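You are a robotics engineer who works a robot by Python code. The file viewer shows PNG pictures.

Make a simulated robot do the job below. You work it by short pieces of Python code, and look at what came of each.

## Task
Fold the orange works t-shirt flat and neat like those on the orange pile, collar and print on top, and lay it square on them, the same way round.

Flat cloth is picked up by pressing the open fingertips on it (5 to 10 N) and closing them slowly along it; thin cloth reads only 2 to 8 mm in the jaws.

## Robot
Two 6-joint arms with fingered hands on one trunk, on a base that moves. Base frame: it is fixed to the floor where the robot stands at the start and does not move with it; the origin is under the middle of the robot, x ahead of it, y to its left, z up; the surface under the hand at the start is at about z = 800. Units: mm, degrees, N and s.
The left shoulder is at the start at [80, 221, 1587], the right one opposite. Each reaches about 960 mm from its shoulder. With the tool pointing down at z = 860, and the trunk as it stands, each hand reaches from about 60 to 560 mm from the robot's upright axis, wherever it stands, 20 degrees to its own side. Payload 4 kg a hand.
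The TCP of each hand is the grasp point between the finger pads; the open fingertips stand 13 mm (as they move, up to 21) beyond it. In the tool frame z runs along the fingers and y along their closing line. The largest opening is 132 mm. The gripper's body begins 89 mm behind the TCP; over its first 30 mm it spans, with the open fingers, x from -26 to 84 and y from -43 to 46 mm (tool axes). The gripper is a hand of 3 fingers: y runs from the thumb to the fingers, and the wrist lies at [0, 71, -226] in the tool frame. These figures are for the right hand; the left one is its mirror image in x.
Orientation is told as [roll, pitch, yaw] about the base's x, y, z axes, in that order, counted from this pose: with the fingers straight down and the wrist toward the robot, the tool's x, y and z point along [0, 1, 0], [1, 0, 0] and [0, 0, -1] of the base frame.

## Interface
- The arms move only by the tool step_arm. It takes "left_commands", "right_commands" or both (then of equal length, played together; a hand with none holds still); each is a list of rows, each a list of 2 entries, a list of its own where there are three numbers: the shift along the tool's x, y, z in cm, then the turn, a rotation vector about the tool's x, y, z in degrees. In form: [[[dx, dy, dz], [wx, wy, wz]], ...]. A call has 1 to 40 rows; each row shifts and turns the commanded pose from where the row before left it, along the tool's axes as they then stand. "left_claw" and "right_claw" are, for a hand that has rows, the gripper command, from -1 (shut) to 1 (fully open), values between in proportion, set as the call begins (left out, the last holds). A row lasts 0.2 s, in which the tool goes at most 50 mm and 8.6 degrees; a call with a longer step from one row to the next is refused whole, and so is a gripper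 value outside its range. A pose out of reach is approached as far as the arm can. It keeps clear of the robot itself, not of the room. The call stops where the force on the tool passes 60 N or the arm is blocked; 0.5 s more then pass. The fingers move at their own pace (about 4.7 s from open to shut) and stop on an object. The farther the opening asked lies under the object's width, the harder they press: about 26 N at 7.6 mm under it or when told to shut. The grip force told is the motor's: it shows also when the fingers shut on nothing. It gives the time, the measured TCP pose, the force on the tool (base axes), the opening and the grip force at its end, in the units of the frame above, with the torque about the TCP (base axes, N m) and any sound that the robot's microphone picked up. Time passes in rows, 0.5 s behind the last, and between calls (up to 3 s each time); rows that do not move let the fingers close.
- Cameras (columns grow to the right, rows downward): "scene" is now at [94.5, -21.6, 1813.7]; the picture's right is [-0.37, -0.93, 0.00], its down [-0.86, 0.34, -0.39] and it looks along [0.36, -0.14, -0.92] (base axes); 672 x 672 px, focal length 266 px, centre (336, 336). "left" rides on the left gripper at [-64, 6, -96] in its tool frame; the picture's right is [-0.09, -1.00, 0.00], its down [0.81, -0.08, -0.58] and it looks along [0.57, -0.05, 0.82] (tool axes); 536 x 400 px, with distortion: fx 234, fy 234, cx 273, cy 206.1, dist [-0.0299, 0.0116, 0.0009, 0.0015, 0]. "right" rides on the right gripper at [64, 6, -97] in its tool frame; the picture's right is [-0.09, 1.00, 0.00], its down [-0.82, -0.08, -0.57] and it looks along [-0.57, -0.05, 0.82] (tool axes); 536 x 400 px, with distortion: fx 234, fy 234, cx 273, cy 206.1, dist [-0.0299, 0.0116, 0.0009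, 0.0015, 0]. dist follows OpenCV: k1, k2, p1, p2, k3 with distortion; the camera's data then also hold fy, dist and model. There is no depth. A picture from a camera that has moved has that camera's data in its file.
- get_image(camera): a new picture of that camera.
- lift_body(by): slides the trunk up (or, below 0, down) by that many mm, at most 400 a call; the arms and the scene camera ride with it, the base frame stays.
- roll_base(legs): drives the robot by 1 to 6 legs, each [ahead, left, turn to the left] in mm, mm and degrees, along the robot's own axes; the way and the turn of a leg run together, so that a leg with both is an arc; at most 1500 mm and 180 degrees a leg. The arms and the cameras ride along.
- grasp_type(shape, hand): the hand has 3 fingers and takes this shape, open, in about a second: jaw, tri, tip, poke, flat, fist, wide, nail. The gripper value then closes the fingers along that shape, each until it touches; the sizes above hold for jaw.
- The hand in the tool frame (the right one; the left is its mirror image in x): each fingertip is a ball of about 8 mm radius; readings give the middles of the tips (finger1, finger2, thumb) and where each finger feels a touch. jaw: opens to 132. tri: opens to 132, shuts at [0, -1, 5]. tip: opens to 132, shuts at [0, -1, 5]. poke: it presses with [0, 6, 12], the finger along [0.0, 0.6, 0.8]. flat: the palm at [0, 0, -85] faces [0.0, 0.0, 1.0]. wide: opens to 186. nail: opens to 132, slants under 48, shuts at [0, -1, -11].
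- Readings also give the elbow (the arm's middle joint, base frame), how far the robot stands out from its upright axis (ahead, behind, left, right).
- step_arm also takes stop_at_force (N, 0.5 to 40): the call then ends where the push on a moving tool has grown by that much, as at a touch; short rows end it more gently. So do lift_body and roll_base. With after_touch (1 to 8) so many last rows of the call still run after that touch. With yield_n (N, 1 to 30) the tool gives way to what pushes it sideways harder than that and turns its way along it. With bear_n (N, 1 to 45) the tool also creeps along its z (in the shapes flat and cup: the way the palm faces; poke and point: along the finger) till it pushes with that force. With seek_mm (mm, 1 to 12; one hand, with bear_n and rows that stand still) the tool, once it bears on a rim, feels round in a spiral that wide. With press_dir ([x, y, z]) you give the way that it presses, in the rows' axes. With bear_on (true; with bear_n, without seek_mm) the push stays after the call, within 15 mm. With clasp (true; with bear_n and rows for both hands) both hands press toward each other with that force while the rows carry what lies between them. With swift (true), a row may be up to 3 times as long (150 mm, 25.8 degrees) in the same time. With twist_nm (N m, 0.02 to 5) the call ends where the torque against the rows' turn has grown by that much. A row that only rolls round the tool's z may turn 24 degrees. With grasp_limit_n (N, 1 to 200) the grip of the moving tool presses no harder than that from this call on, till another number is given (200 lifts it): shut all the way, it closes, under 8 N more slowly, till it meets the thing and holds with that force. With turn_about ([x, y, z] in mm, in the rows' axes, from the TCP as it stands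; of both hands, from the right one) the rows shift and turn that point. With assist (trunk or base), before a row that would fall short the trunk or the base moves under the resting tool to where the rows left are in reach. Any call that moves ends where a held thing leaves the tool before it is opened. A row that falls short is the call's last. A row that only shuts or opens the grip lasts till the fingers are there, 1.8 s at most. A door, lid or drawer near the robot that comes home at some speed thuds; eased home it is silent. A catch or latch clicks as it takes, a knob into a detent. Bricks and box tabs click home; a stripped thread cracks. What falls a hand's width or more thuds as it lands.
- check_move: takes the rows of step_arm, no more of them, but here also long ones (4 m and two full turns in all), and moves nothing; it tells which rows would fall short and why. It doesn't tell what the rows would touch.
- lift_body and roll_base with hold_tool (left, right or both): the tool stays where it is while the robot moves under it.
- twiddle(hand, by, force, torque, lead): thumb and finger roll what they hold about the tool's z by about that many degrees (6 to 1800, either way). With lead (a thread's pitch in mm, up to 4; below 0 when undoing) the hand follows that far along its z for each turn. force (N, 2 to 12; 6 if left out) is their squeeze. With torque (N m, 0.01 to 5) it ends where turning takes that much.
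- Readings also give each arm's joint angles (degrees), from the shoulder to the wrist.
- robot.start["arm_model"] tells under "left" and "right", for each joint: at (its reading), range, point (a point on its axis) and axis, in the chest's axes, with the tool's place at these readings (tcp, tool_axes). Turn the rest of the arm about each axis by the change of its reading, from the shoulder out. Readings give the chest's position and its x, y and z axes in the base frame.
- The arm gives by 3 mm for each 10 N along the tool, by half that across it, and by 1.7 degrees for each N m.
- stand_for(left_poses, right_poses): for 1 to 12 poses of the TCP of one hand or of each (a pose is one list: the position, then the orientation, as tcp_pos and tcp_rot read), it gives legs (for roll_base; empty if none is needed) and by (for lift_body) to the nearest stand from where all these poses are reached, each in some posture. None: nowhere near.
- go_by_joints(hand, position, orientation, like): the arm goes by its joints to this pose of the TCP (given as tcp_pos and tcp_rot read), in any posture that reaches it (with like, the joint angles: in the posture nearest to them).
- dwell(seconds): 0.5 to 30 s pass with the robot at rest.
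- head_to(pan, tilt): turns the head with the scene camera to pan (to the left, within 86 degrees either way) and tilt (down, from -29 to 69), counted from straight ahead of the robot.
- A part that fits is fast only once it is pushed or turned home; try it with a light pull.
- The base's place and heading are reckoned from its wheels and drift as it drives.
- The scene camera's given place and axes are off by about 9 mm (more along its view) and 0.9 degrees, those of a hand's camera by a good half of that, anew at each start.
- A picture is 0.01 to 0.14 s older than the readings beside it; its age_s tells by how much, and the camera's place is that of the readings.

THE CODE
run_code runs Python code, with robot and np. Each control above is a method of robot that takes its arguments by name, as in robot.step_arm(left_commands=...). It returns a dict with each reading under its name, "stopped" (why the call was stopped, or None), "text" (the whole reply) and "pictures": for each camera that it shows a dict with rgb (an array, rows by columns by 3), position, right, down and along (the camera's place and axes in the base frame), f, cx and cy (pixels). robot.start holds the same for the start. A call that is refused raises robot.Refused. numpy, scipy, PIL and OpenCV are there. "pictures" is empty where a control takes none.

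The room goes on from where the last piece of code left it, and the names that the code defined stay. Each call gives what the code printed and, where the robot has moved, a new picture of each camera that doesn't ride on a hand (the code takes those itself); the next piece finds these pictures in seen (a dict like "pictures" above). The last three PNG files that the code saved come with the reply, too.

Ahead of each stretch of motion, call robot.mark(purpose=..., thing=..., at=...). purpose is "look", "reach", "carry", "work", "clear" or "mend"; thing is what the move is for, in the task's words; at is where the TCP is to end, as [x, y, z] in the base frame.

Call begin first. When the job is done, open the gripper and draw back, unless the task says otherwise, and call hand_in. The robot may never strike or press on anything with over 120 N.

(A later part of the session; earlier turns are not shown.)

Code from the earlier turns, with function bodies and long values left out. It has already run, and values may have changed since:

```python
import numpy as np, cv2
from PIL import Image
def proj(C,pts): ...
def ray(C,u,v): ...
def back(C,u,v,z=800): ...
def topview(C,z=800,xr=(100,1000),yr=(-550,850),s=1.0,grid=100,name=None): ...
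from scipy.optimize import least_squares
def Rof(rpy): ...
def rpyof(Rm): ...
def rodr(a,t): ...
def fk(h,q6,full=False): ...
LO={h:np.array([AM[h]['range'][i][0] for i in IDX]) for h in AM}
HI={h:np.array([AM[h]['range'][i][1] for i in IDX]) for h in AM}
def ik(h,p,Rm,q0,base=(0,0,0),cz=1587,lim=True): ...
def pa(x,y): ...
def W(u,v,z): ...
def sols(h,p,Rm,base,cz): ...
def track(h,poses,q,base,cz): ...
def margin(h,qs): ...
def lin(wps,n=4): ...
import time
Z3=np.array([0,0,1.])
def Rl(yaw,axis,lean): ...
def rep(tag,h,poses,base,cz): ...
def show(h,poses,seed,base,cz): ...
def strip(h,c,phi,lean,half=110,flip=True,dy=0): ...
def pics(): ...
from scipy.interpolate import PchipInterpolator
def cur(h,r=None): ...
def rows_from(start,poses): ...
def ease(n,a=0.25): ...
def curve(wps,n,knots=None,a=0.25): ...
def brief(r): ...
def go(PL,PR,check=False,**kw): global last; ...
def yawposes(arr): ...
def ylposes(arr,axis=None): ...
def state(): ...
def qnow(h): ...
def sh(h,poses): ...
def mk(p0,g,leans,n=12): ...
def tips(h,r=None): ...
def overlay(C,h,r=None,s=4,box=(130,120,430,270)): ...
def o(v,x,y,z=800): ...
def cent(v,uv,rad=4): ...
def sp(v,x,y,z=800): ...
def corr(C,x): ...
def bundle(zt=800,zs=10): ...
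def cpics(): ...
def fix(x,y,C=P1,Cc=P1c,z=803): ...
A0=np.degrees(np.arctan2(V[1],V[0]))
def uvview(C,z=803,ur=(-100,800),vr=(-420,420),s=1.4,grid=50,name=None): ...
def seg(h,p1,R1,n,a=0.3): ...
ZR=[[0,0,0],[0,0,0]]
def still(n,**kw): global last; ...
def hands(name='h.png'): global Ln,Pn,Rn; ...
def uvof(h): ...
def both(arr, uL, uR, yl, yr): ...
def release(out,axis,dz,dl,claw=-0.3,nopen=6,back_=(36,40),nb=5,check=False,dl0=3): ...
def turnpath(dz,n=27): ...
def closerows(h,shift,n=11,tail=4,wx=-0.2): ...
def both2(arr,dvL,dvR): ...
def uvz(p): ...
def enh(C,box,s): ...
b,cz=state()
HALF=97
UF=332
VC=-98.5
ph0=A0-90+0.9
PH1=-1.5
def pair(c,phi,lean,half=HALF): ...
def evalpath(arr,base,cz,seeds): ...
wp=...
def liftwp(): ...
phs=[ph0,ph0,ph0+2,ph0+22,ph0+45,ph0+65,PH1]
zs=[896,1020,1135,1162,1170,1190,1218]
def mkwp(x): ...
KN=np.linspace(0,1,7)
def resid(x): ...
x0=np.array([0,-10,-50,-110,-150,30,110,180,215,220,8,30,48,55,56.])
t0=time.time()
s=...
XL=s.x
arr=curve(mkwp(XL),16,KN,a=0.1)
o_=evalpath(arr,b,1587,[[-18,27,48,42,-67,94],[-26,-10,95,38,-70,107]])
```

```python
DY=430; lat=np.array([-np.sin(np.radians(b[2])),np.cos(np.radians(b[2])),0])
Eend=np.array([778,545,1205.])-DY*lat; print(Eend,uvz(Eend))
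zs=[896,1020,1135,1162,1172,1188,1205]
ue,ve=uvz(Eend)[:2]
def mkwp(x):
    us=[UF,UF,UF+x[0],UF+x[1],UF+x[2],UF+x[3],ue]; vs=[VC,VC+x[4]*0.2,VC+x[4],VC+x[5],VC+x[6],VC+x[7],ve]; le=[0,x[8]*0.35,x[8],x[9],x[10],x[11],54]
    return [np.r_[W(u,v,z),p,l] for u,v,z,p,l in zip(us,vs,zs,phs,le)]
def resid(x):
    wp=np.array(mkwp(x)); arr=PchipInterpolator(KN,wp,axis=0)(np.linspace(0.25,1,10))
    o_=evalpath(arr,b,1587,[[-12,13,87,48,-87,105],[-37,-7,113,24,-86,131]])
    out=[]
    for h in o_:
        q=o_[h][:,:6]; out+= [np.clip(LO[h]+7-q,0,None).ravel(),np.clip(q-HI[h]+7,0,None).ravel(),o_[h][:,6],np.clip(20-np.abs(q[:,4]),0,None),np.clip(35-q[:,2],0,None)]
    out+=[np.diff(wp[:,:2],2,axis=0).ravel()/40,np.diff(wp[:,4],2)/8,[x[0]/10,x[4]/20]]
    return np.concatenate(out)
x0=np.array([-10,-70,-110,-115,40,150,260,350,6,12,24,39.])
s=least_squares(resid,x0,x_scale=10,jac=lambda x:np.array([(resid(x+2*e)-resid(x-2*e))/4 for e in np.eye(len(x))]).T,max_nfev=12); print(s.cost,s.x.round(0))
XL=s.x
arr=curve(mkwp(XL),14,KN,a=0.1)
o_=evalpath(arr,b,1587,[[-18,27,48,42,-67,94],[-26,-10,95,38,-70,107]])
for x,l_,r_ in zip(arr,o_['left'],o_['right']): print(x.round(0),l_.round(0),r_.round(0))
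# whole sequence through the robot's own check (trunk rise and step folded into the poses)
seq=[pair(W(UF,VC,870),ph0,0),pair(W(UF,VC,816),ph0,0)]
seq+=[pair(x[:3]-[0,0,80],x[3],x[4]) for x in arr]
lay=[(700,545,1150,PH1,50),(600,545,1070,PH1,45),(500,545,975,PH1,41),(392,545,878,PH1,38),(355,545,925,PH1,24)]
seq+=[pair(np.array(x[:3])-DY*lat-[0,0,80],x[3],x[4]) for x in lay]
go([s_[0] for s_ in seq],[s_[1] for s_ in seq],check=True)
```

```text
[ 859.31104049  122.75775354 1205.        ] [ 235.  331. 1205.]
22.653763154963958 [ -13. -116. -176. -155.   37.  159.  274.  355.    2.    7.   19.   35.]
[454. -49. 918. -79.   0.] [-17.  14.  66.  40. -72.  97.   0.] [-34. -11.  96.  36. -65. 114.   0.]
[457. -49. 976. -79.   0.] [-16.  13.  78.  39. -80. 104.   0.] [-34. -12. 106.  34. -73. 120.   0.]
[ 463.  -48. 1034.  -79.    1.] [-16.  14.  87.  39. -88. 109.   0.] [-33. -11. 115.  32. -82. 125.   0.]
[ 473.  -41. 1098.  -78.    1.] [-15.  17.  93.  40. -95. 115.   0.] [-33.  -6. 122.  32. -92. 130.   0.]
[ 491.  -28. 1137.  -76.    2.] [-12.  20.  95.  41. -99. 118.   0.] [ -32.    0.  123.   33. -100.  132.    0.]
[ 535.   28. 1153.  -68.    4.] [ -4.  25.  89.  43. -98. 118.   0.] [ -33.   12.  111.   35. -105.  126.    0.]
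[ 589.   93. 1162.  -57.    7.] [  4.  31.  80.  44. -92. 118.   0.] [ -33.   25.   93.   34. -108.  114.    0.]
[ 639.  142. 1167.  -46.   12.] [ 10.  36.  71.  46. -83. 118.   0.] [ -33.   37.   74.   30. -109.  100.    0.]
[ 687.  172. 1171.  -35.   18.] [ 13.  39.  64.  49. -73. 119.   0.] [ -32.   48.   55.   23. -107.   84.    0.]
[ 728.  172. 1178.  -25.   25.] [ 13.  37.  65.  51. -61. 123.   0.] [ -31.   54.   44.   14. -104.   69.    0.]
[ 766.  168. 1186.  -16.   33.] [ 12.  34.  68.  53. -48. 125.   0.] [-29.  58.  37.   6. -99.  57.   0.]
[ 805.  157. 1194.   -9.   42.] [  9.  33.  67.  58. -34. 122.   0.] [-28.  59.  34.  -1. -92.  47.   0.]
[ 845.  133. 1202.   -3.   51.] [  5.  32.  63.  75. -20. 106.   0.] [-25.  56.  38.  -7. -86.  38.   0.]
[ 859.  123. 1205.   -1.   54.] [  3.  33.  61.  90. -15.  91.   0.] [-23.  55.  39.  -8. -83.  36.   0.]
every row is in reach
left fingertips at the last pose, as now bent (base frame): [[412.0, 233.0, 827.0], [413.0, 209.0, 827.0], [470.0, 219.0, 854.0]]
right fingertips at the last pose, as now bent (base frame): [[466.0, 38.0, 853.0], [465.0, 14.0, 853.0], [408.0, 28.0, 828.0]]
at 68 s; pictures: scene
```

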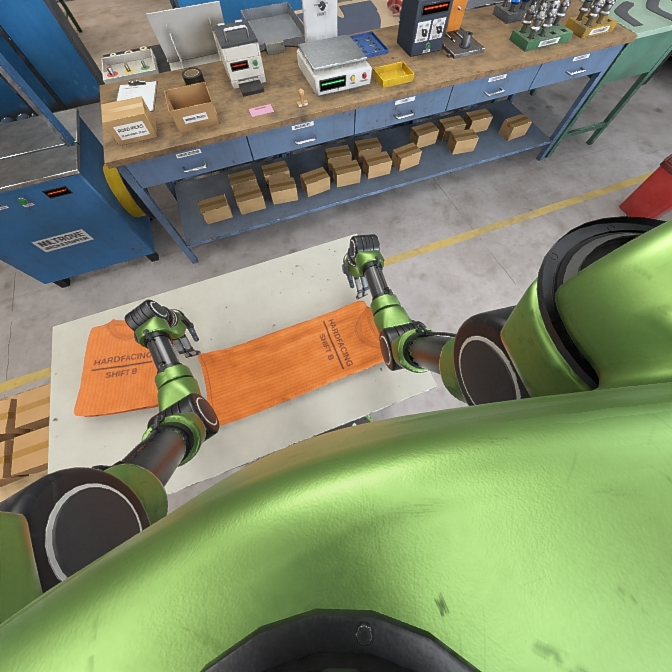

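```python
def links(h,q):
    p,Rt,pts,axs=fk(h,q,True); sgn=-1 if h=='left' else 1
    cam=p+Rt@np.array([sgn*75,6,-105]); palm=p+Rt@np.array([0,0,-130])
    S=[(pts[1],pts[2],65),(pts[2],pts[4],55),(pts[4],palm,50),(palm,p,30),(palm,cam,20)]
    return np.array([np.r_[a+(c-a)*t,r_] for a,c,r_ in S for t in np.linspace(0,1,9)])
def gap(ql,qr):
    A,B=links('left',ql),links('right',qr); return (np.linalg.norm(A[:,None,:3]-B[None,:,:3],axis=2)-A[:,None,3]-B[None,:,3]).min()
print([round(gap(l_[:6],r_[:6])) for l_,r_ in zip(o_['left'],o_['right'])])
(tl,Rl_),(tr,Rr_)=pair(W(UF,VC,852),ph0,0)
def arc(h,p1,R1,n,up=12):
    S=seg(h,p1,R1,n,a=0.25); e=ease(n,0.25); return [(p+Z3*up*np.sin(np.pi*t),Rm) for (p,Rm),t in zip(S,e)]
PL,PR=arc('left',tl,Rl_,15,20),arc('right',tr,Rr_,15,20)
QL=track('left',PL,qnow('left'),b,cz);QR=track('right',PR,qnow('right'),b,cz); print([round(gap(a_,c_)) for a_,c_ in zip(QL,QR)])
c=go(PL,PR,check=True)
if 'short' not in c['text']:
    robot.mark(purpose='reach',thing='orange works t-shirt, middle fold line',at=[float(x) for x in tl-[0,0,34]])
    go(PL,PR,left_claw=-0.06,right_claw=-0.06); hands(); uvview(Pn,vr=(-330,200),name='t.png')
    a=uvview(Ln,z=810,ur=(180,480),vr=(-280,80),s=2.2); b_=uvview(Rn,z=810,ur=(180,480),vr=(-280,80),s=2.2)
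    Image.fromarray(np.hstack([a,b_])).save('a.png')
```

```text
[52, 52, 43, 29, 23, 26, 40, 52, 52, 52, 52, 52, 52, 52]
[312, 312, 312, 312, 312, 284, 234, 187, 147, 114, 92, 61, 50, 51, 52]
every row is in reach
left fingertips at the last pose, as now bent (base frame): [[555.0, 3.0, 847.0], [531.0, -3.0, 847.0], [555.0, -62.0, 848.0]]
right fingertips at the last pose, as now bent (base frame): [[378.0, -95.0, 846.0], [354.0, -100.0, 846.0], [354.0, -36.0, 847.0]]
t 71.9 stopped None
left [548.9 -30.7 851.4] uv 330.5 -1.7 [0.0, -0.1, 101.1] F [0.1, 0.1, -0.1] T [0.0, 0.04, -0.01] w 61.5 0.0 [[-11.9, 37.5, 4.8], [13.0, 38.1, 5.1], [0.4, -40.0, 3.4]] [-17.0, 13.0, 0.0, 71.2, 39.5, -74.5, 99.5]
right [359.5 -67.7 851. ] uv 333.0 -194.7 [0.1, 0.0, -79.0] F [1.1, 0.5, 0.3] T [-0.08, 0.17, 0.02] w 61.6 0.1 [[12.8, 39.3, 5.0], [-12.0, 38.5, 5.0], [0.1, -40.4, 4.3]] [-34.3, -12.4, 0.0, 99.5, 35.4, -66.2, 115.5]
chest [44.1, -145.9, 1507.1]
at 72 s; pictures: scene, h.png, t.png, a.png
```

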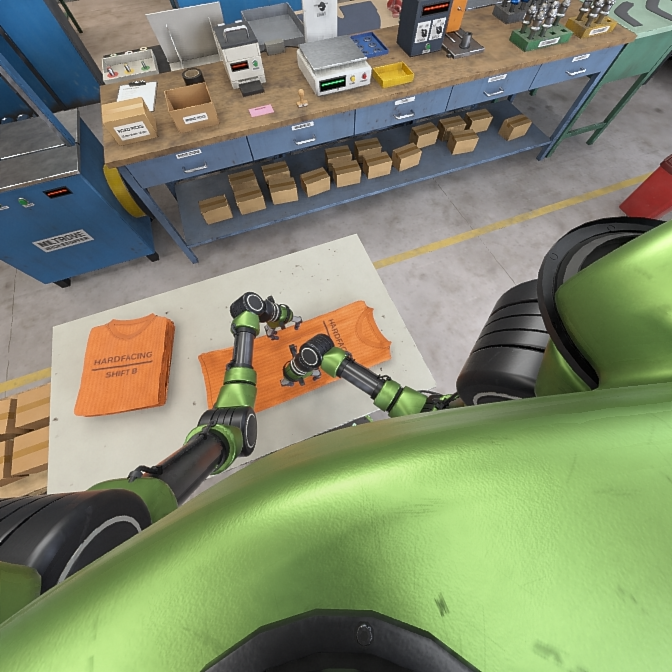

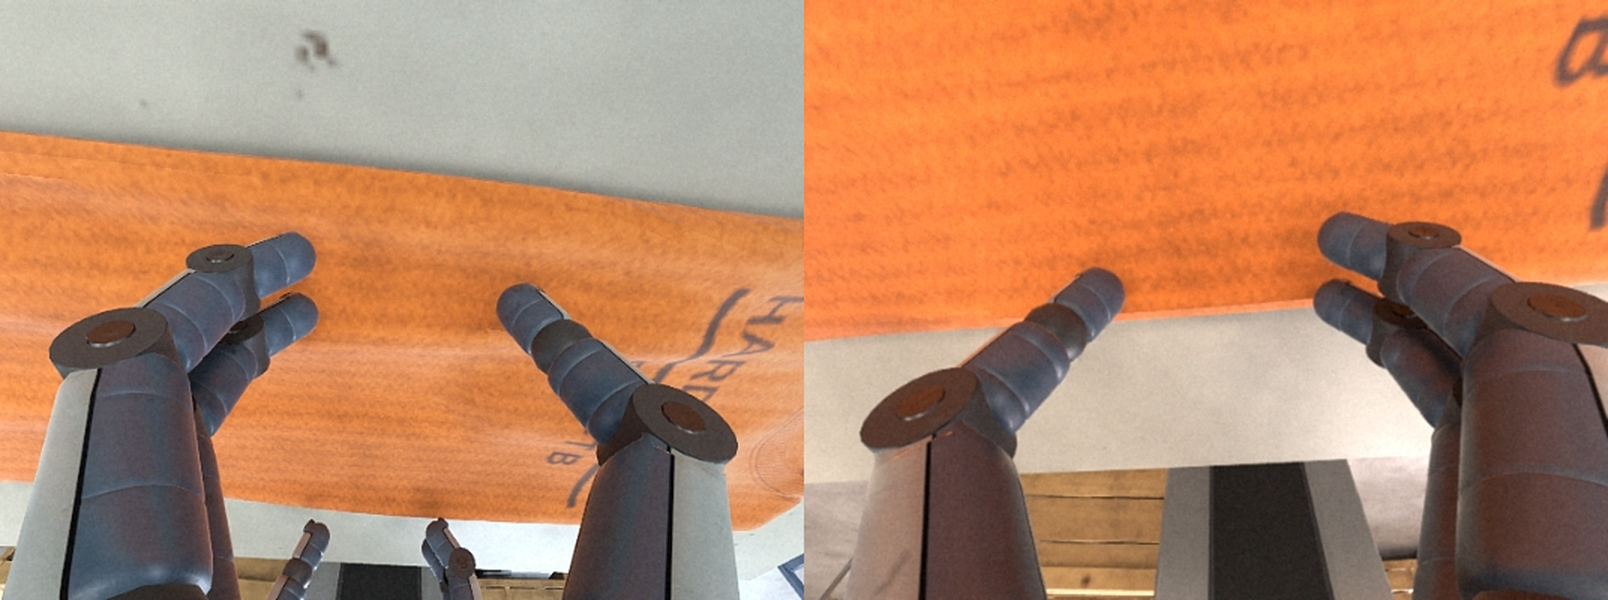

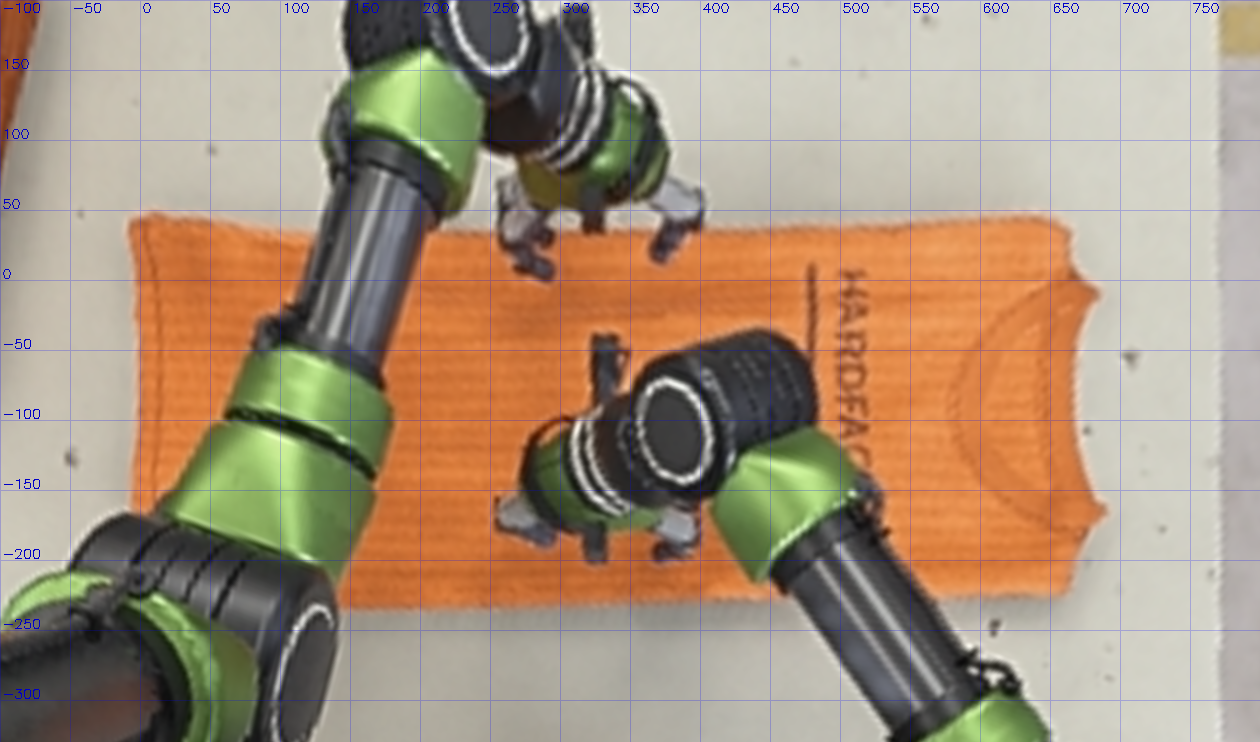

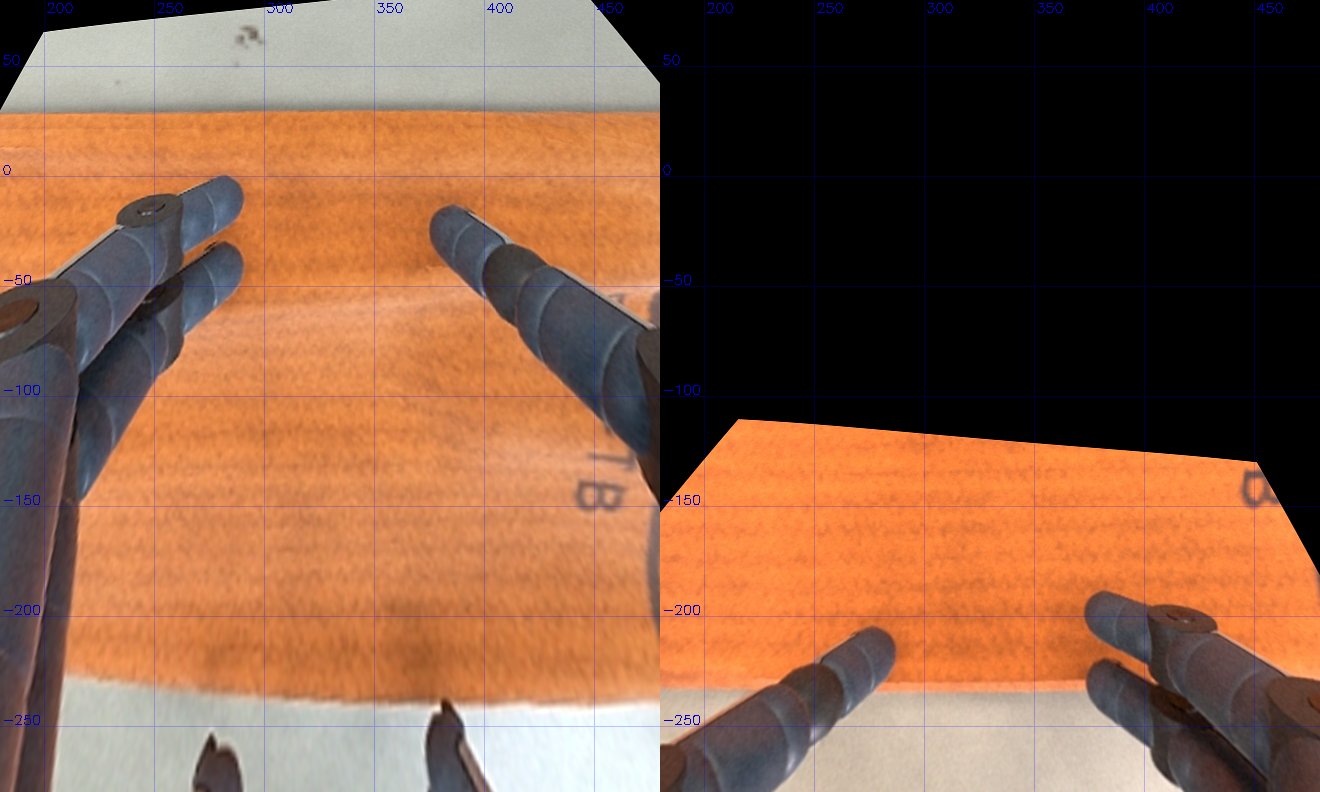

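```python
HALF=100; UF=330; VC=-101
def pair(c,phi,lean,half=None):
    half=half or HALF
    return strip('left',c,phi,lean,half),strip('right',c,phi,lean,half)
(tl,Rl_),(tr,Rr_)=pair(W(UF,VC,826),ph0,0)
go(seg('left',tl,Rl_,4),seg('right',tr,Rr_,4))
still(8,bear_n=8)
hands()
```

```text
t 73.2 stopped None
left [549.4 -28.9 826.7] uv 328.8 -0.9 [0.0, -0.1, 101.1] F [-0.1, -0.2, 0.3] T [0.05, -0.01, 0.01] w 61.5 0.0 [[-11.9, 37.5, 4.8], [13.0, 38.1, 5.1], [0.4, -40.0, 3.4]] [-16.7, 14.2, 0.0, 65.3, 40.4, -71.1, 96.1]
right [353.7 -66.9 826.5] uv 331.2 -200.2 [0.1, 0.0, -78.9] F [1.0, -0.2, 0.0] T [0.05, 0.17, 0.02] w 61.6 0.0 [[12.8, 39.3, 5.0], [-12.0, 38.5, 5.0], [0.1, -40.4, 4.3]] [-35.2, -12.2, 0.0, 95.1, 36.3, -62.4, 113.7]
chest [44.3, -145.9, 1507.1]
t 75.6 stopped None
left [549.6 -28.9 817.5] uv 328.9 -0.7 [-0.2, -0.2, 101.1] F [-0.6, 0.1, 7.3] T [0.11, 0.04, 0.0] w 61.6 0.1 [[-12.4, 38.8, 5.7], [13.0, 38.1, 5.1], [0.4, -40.0, 3.4]] [-16.8, 15.0, 0.0, 62.5, 40.8, -69.5, 94.7]
right [353.1 -67.  817.5] uv 331.2 -200.8 [0.3, -0.1, -78.9] F [-0.3, -0.4, 9.4] T [-0.25, 0.02, 0.01] w 61.6 0.0 [[12.8, 39.3, 5.0], [-12.0, 38.5, 5.0], [0.1, -40.4, 4.3]] [-35.2, -11.8, 0.0, 93.1, 36.7, -61.1, 112.7]
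chest [42.4, -146.5, 1507.2]
at 76 s; pictures: scene, h.png
```

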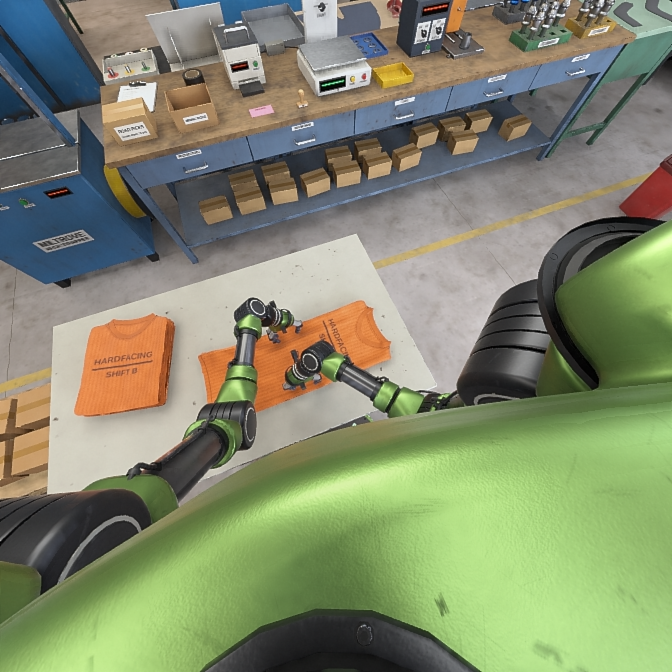

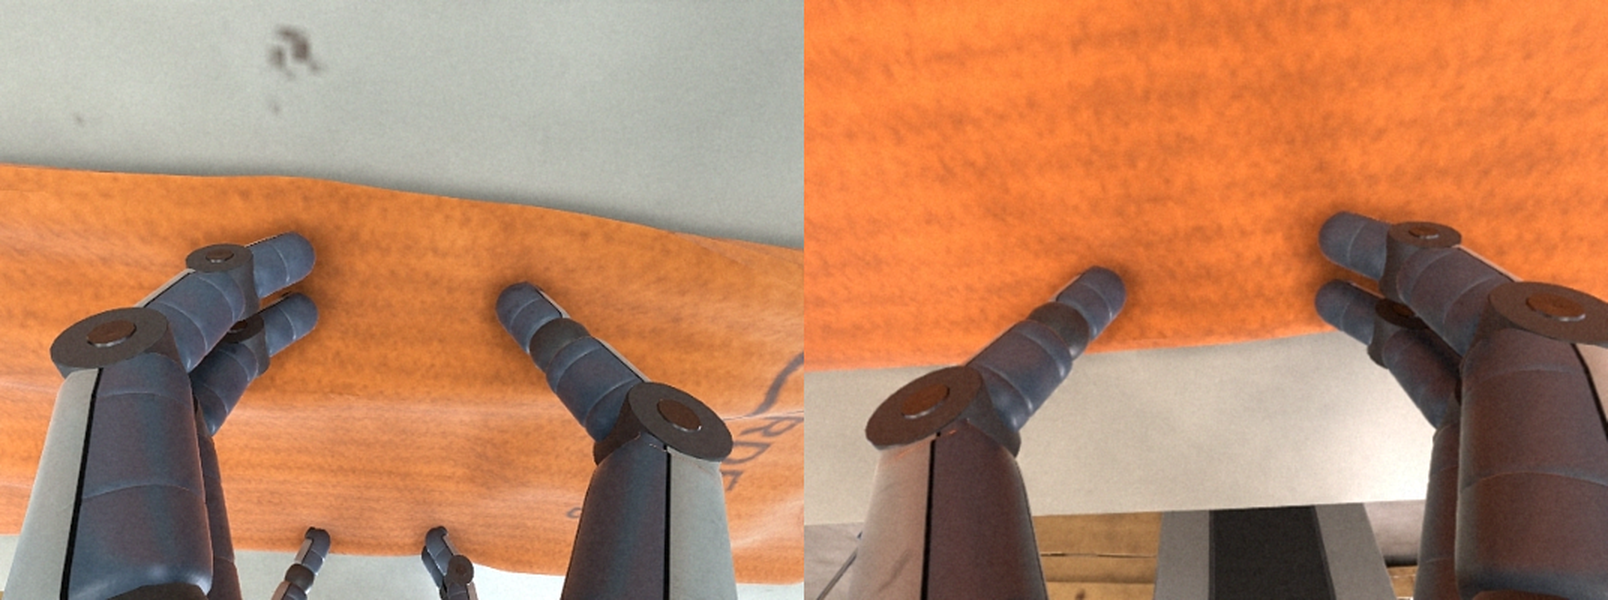

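```python
robot.mark(purpose='work',thing='orange works t-shirt, middle fold',at=[float(x) for x in cur('left')[0]])
last=robot.step_arm(left_commands=[[[0,0,0],[-0.1,0,0]]]+[ZR]*16,right_commands=[[[0,0,0],[-0.5,0,0]]]+[ZR]*16,left_claw=-1,right_claw=-1,bear_n=8); brief(last)
hands(); uvview(Pn,vr=(-330,200),name='t.png')
```

```text
t 79.3 stopped None
left [550.4 -28.9 817.5] uv 329.0 0.1 [-0.2, -0.2, 101.1] F [-0.3, 1.3, 6.1] T [-0.02, -0.05, 0.01] w 7.0 26.3 [[-12.2, 10.2, 4.8], [12.3, 8.8, 4.7], [0.7, -12.3, 3.5]] [-16.7, 15.0, 0.0, 62.5, 40.8, -69.5, 94.7]
right [353.7 -66.5 817.5] uv 330.8 -200.1 [0.1, -0.6, -79.0] F [1.0, 0.0, 7.8] T [-0.15, 0.14, 0.01] w 6.8 26.5 [[12.1, 9.9, 4.6], [-11.8, 10.8, 4.7], [-0.3, -10.5, 3.0]] [-35.5, -11.5, 0.0, 93.0, 36.0, -61.3, 113.4]
chest [43.0, -146.2, 1507.2]
at 80 s; pictures: scene, h.png, t.png
```

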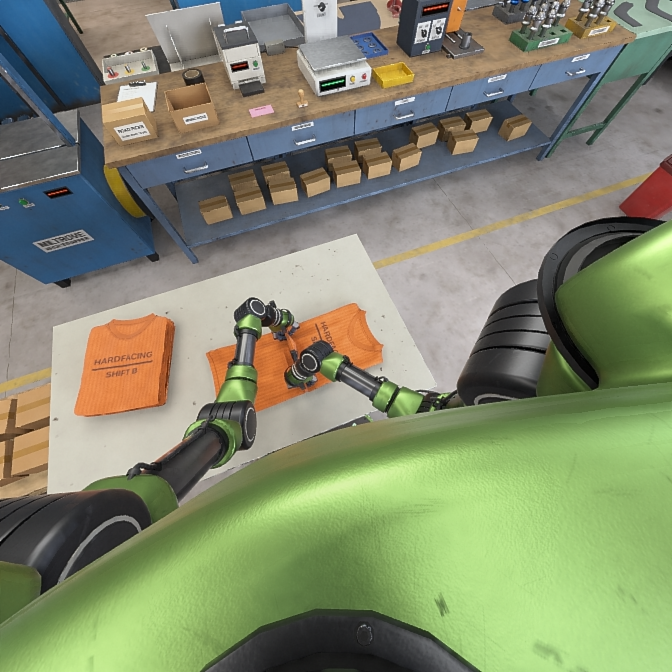

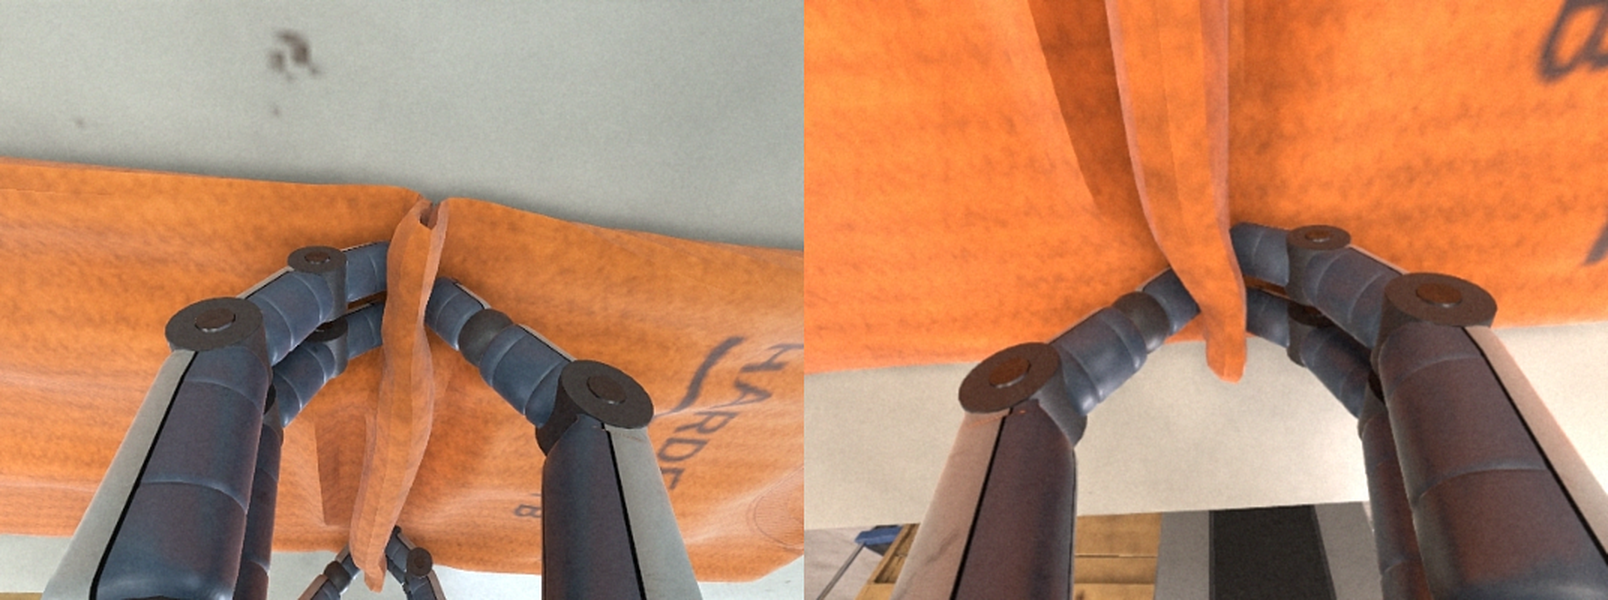

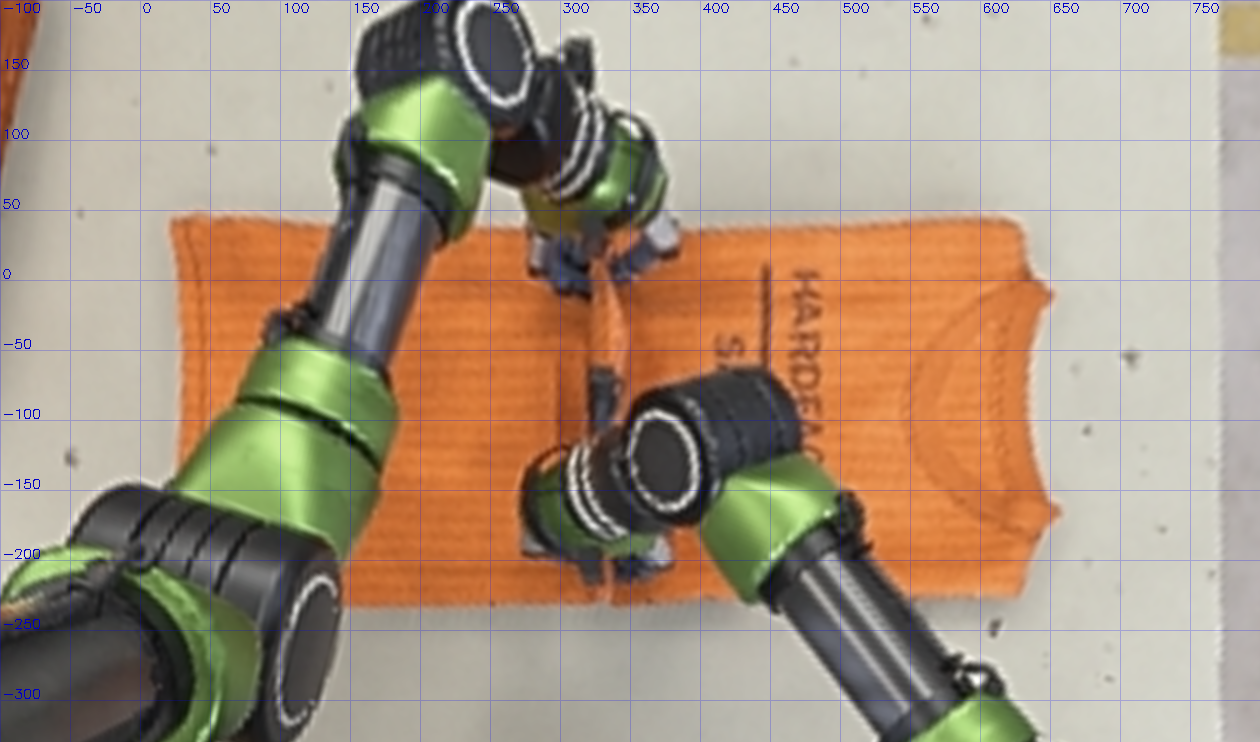

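```python
def resid(x):
    wp=np.array(mkwp(x)); arr=PchipInterpolator(KN,wp,axis=0)(np.linspace(0.25,1,10))
    o_=evalpath(arr,b,1587,[[-12,13,87,48,-87,105],[-37,-7,113,24,-86,131]])
    out=[]
    for h in o_:
        q=o_[h][:,:6]; out+= [np.clip(LO[h]+7-q,0,None).ravel(),np.clip(q-HI[h]+7,0,None).ravel(),o_[h][:,6],np.clip(18-np.abs(q[:,4]),0,None),np.clip(35-q[:,2],0,None)]
    out+=[[max(0,42-gap(l_[:6],r_[:6]))/4 for l_,r_ in zip(o_['left'],o_['right'])]]
    out+=[np.diff(wp[:,:2],2,axis=0).ravel()/40,np.diff(wp[:,4],2)/8,[x[0]/15,x[4]/25]]
    return np.concatenate(out)
s=least_squares(resid,XL,x_scale=10,jac=lambda x:np.array([(resid(x+2*e)-resid(x-2*e))/4 for e in np.eye(len(x))]).T,max_nfev=10); print(s.cost,s.x.round(0))
XL=s.x
arr=curve(mkwp(XL),40,KN,a=0.13)
o_=evalpath(arr,b,1587,[[-18,27,48,42,-67,94],[-26,-10,95,38,-70,107]])
for x,l_,r_ in list(zip(arr,o_['left'],o_['right']))[::3]: print(x.round(0),l_.round(0),r_.round(0),round(gap(l_[:6],r_[:6])))
robot.mark(purpose='carry',thing='orange works t-shirt',at=[float(x) for x in pair(arr[-1][:3],arr[-1][3],arr[-1][4])[0][0]])
last=robot.lift_body(by=79); brief(last)
hands()
```

```text
22.926218242898646 [  17.  -78. -136. -126.   73.  214.  320.  374.   -3.    1.   15.   34.]
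[451. -48. 898. -79.  -0.] [-16.  15.  62.  41. -70.  94.   0.] [-35. -11.  93.  37. -62. 112.   0.] 58
[452. -47. 930. -79.  -0.] [-16.  14.  69.  40. -74.  99.   0.] [-35. -12.  99.  36. -66. 116.   0.] 58
[460. -45. 991. -79.  -1.] [-16.  14.  80.  38. -83. 105.   0.] [-33. -12. 109.  35. -75. 120.   0.] 56
[ 476.  -46. 1056.  -79.   -2.] [-17.  17.  86.  36. -90. 112.   0.] [-31. -10. 117.  35. -85. 124.   0.] 40
[ 509.  -51. 1121.  -77.   -3.] [-17.  24.  87.  35. -96. 117.   0.] [-25.  -3. 122.  39. -97. 126.   0.] 33
[ 559.  -30. 1147.  -73.   -3.] [-14.  32.  79.  35. -95. 118.   0.] [ -22.    7.  115.   42. -103.  123.    0.] 36
[ 628.   47. 1159.  -61.    0.] [ -4.  40.  66.  37. -89. 117.   0.] [ -24.   24.   94.   42. -108.  112.    0.] 51
[ 684.  102. 1166.  -49.    5.] [  3.  47.  53.  40. -79. 117.   0.] [ -25.   38.   72.   37. -109.   98.    0.] 58
[ 731.  141. 1170.  -37.   13.] [  8.  49.  47.  46. -67. 118.   0.] [ -26.   52.   48.   27. -106.   80.    0.] 58
[ 764.  143. 1177.  -26.   22.] [  9.  44.  54.  49. -57. 123.   0.] [ -26.   58.   37.   16. -103.   65.    0.] 58
[ 791.  143. 1186.  -15.   32.] [  9.  38.  62.  52. -44. 126.   0.] [-26.  59.  35.   6. -99.  53.   0.] 58
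[ 822.  138. 1195.   -8.   42.] [  7.  34.  64.  59. -30. 122.   0.] [-25.  58.  36.  -2. -93.  44.   0.] 58
[ 849.  127. 1202.   -3.   51.] [  4.  33.  62.  77. -19. 104.   0.] [-24.  55.  40.  -7. -86.  37.   0.] 58
[ 859.  123. 1205.   -1.   54.] [  3.  33.  61.  91. -16.  90.   0.] [-23.  55.  40.  -8. -84.  36.   0.] 58
t 81.1 stopped None
left [548.9 -28.6 892.7] uv 328.4 -1.3 [0.0, -0.2, 101.1] F [0.3, -0.5, -1.0] T [0.08, 0.08, -0.01] w 7.0 26.3 [[-11.7, 9.1, 5.1], [12.3, 8.8, 4.7], [0.7, -12.3, 3.5]] [-16.7, 14.8, 0.0, 62.3, 40.9, -69.3, 94.4]
right [353.1 -67.  892.9] uv 331.2 -200.8 [0.0, -0.7, -79.0] F [1.1, 0.8, -0.2] T [-0.14, 0.16, 0.0] w 6.5 26.3 [[11.9, 8.8, 4.5], [-11.8, 10.8, 4.7], [-0.3, -10.5, 3.0]] [-35.6, -11.6, 0.0, 92.7, 36.1, -61.0, 113.3]
chest [44.3, -145.9, 1585.3]
at 81 s; pictures: scene, h.png
```

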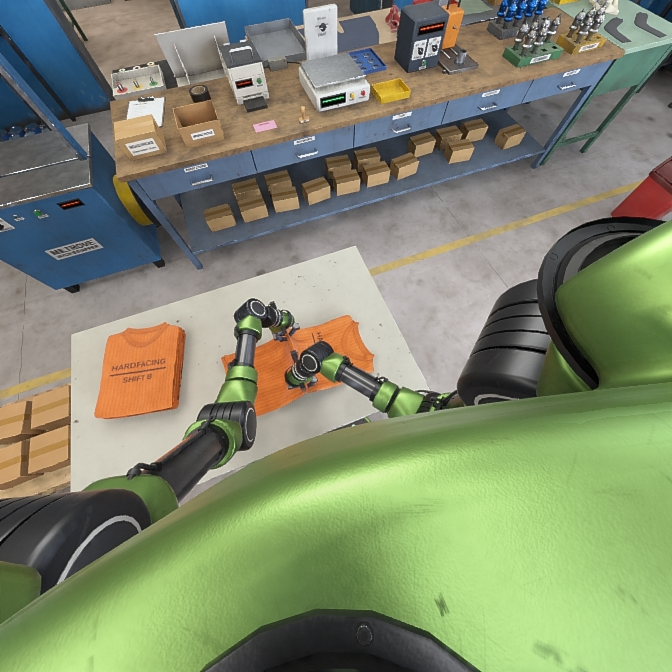

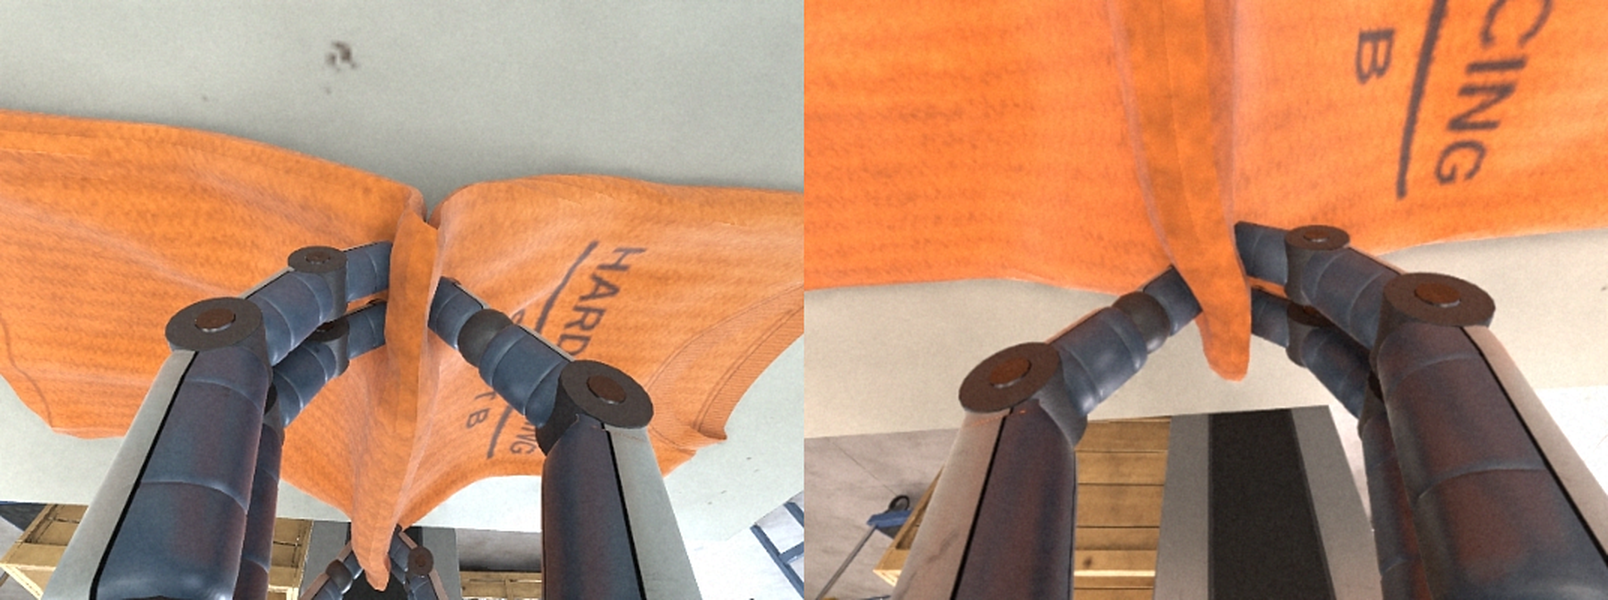

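```python
Ppile=Pn
xx=XL.copy(); xx[0]=6; xx[4]=45; xx[5]=200; xx[8]=-1; xx[9]=3
zs=[894,1020,1138,1164,1173,1188,1205]
arr=curve(mkwp(xx),40,[0,0.19,0.38,0.56,0.72,0.87,1],a=0.12)
o_=evalpath(arr,b,1586,[[-18,27,48,42,-67,94],[-26,-10,95,38,-70,107]])
print('gap',min(gap(l_[:6],r_[:6]) for l_,r_ in zip(o_['left'],o_['right'])),margin('left',o_['left'][:,:6]),margin('right',o_['right'][:,:6]))
S=[pair(x[:3],x[3],x[4],100.7) for x in arr]; PL=[s_[0] for s_ in S]; PR=[s_[1] for s_ in S]
print(max(np.linalg.norm(r_[0])*10 for r_ in rows_from(cur('right'),PR)),max(np.linalg.norm(r_[1]) for r_ in rows_from(cur('right'),PR)))
c=go(PL,PR,check=True)
if 'short' not in c['text']:
    go(PL,PR); hands()
    Image.fromarray(Pn['rgb']).crop((60,180,400,460)).resize((1360,1120),Image.BICUBIC).save('a.png')
topview(Ppile,z=852,xr=(300,800),yr=(320,780),s=2,grid=50,name='b.png')
```

```text
gap 29.20957828842262 16.31883443585771 4.7105563903837435
33.28153021690506 5.4134068256606716
every row is in reach
left fingertips at the last pose, as now bent (base frame): [[860.0, 237.0, 1196.0], [859.0, 213.0, 1196.0], [870.0, 225.0, 1214.0]]
right fingertips at the last pose, as now bent (base frame): [[866.0, 34.0, 1211.0], [866.0, 10.0, 1212.0], [852.0, 23.0, 1196.0]]
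t 90.6 stopped None
left [ 860.4  225.2 1207. ] uv 134.4 350.6 [0.3, 54.2, 178.9] F [1.1, -3.1, -0.4] T [0.37, 0.2, 0.4] w 7.3 25.6 [[-11.7, 9.1, 5.1], [11.8, 8.3, 3.9], [0.7, -12.3, 3.5]] [3.5, 31.3, 0.0, 64.9, 84.0, -15.9, 97.6]
right [ 856.1   22.8 1206.9] uv 332.8 310.1 [0.3, -54.2, -1.6] F [0.4, 0.5, -1.7] T [0.12, -0.12, -0.07] w 7.0 26.0 [[11.7, 9.8, 5.5], [-11.8, 10.8, 4.7], [-0.1, -9.2, 2.5]] [-23.2, 51.6, 0.0, 47.5, -8.1, -87.2, 35.1]
chest [47.4, -143.8, 1585.4]
at 91 s; pictures: scene, h.png, a.png, b.png
```

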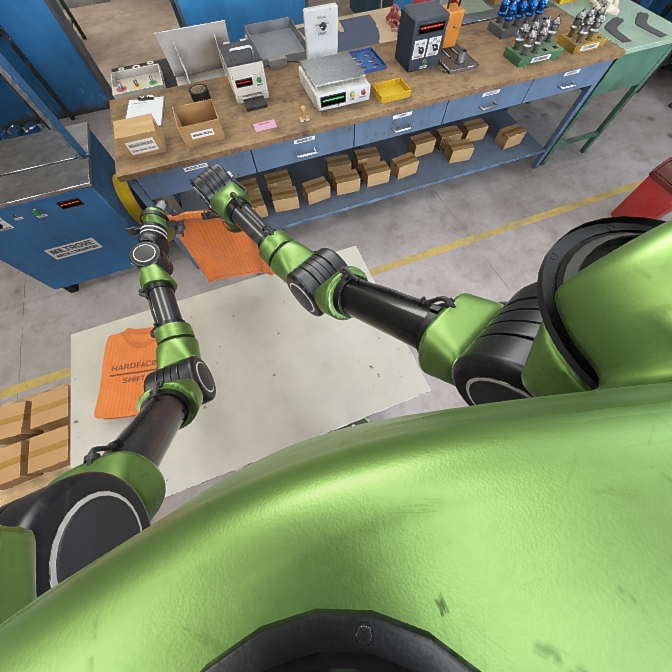

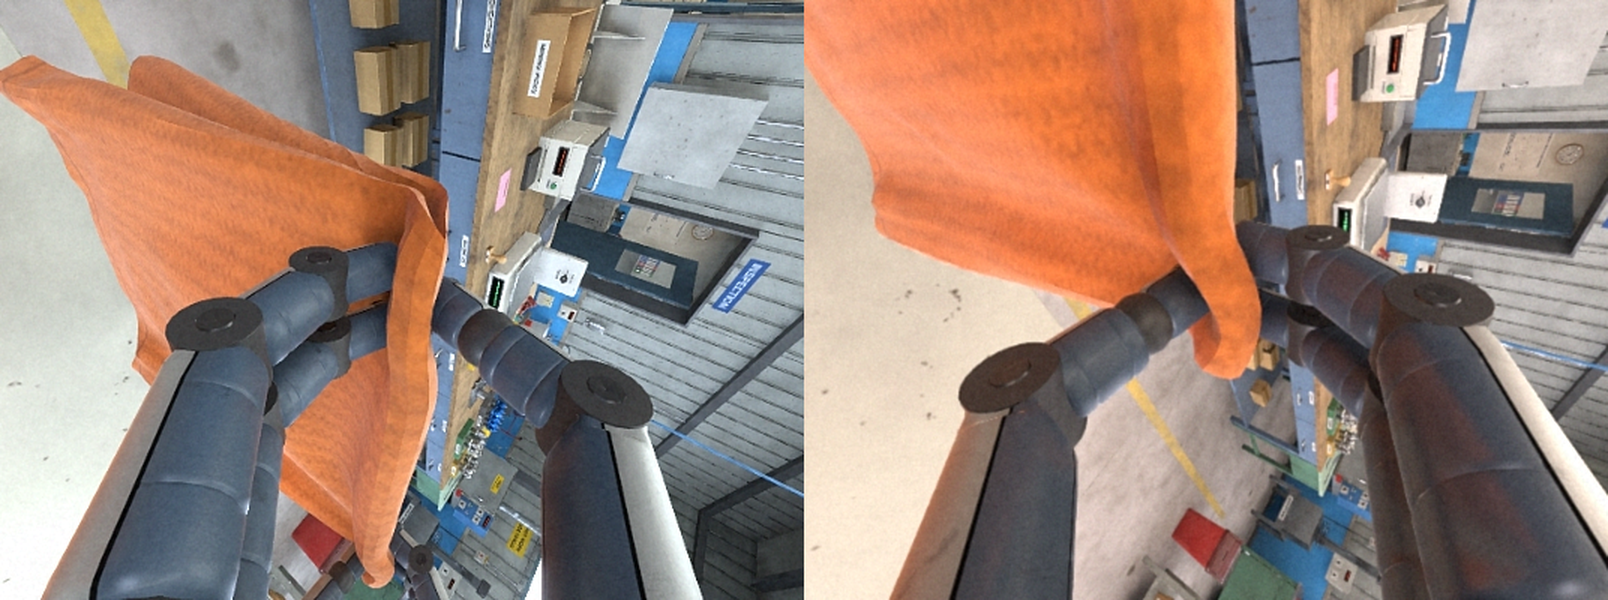

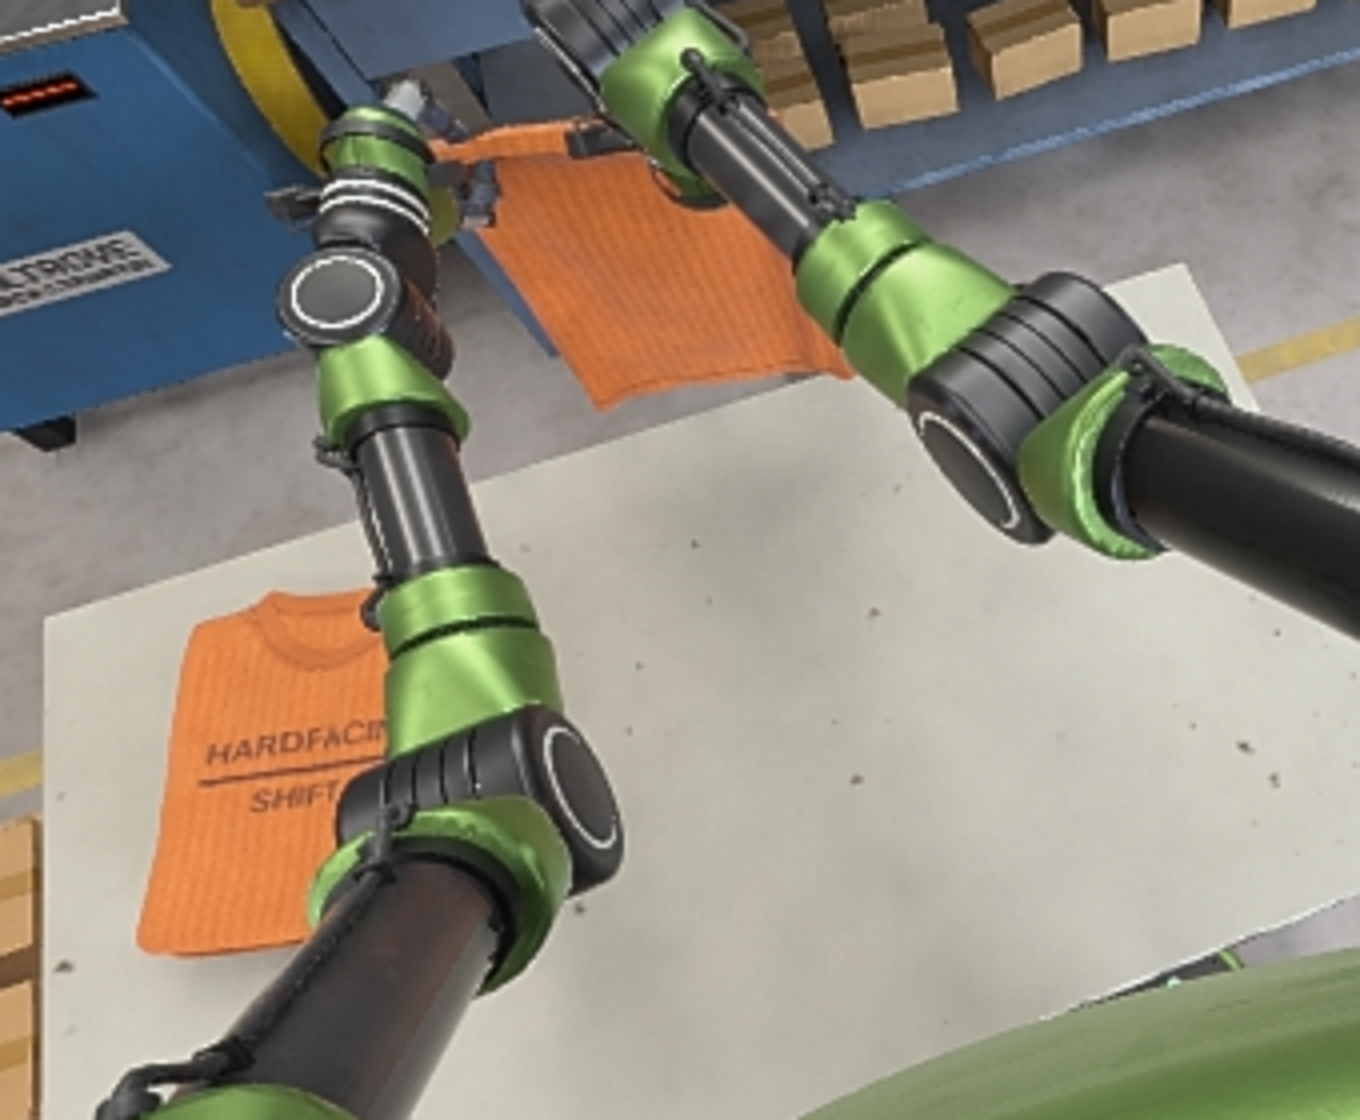

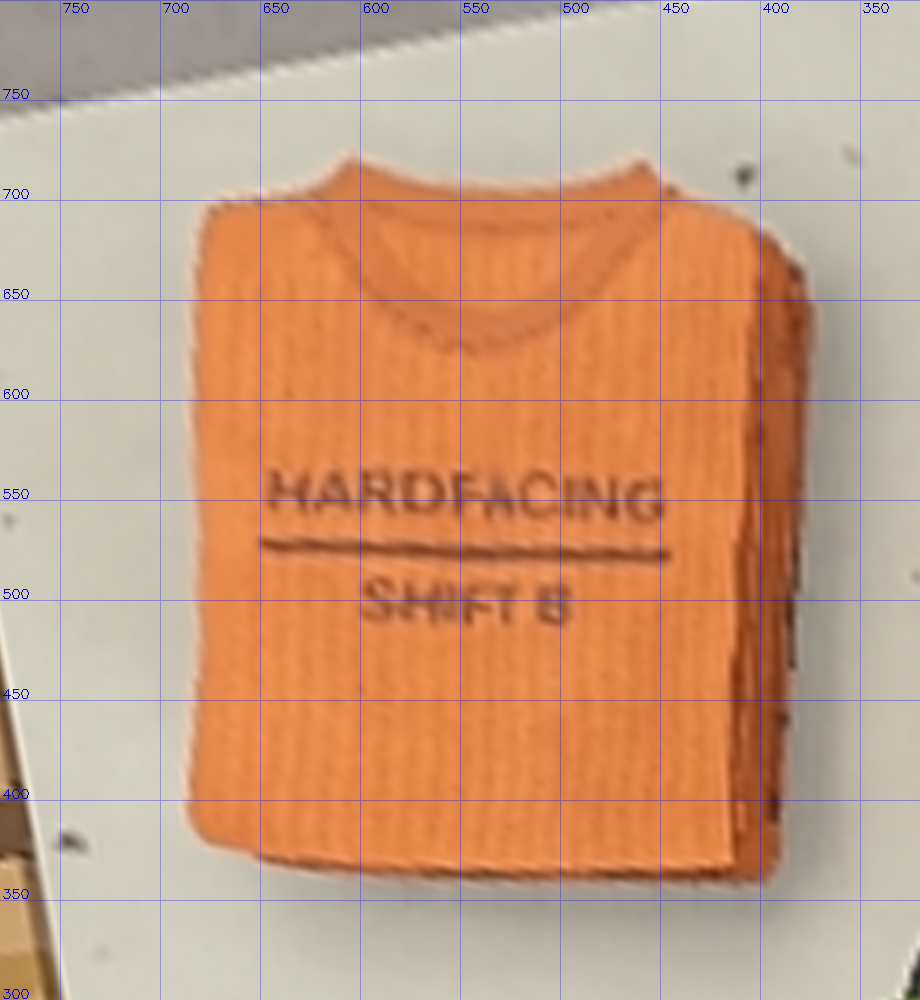

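```python
robot.mark(purpose='carry',thing='orange works t-shirt',at=[float(x) for x in cur('left')[0]+DY*lat])
last=robot.roll_base(legs=[[0,DY,0]]); brief(last); print(last['robot x, y, heading'])
hands()
Image.fromarray(Pn['rgb']).crop((100,180,440,460)).resize((1360,1120),Image.BICUBIC).save('a.png')
topview(Pn,z=801,xr=(100,900),yr=(-100,880),s=1.3,grid=50,name='b.png')
```

```text
t 94.2 stopped None
left [ 774.7  653.1 1207.2] uv -301.9 342.8 [0.0, 54.2, 178.9] F [1.7, -3.3, -0.5] T [0.36, 0.22, 0.42] w 7.3 26.0 [[-11.7, 9.1, 5.1], [11.8, 8.3, 3.9], [0.7, -12.3, 3.5]] [3.4, 31.3, 0.0, 64.9, 84.1, -15.8, 97.5]
right [ 771.2  450.8 1206.7] uv -103.5 303.1 [0.5, -54.1, -1.6] F [0.8, 0.1, -2.1] T [0.15, -0.09, -0.03] w 7.0 26.4 [[11.7, 9.8, 5.5], [-11.8, 10.8, 4.7], [-0.1, -9.2, 2.5]] [-23.1, 51.6, 0.0, 47.5, -8.1, -87.2, 35.1]
chest [-36.7, 280.8, 1585.4]
[-42.1, 284.8, 11.2]
at 95 s; pictures: scene, h.png, a.png, b.png
```

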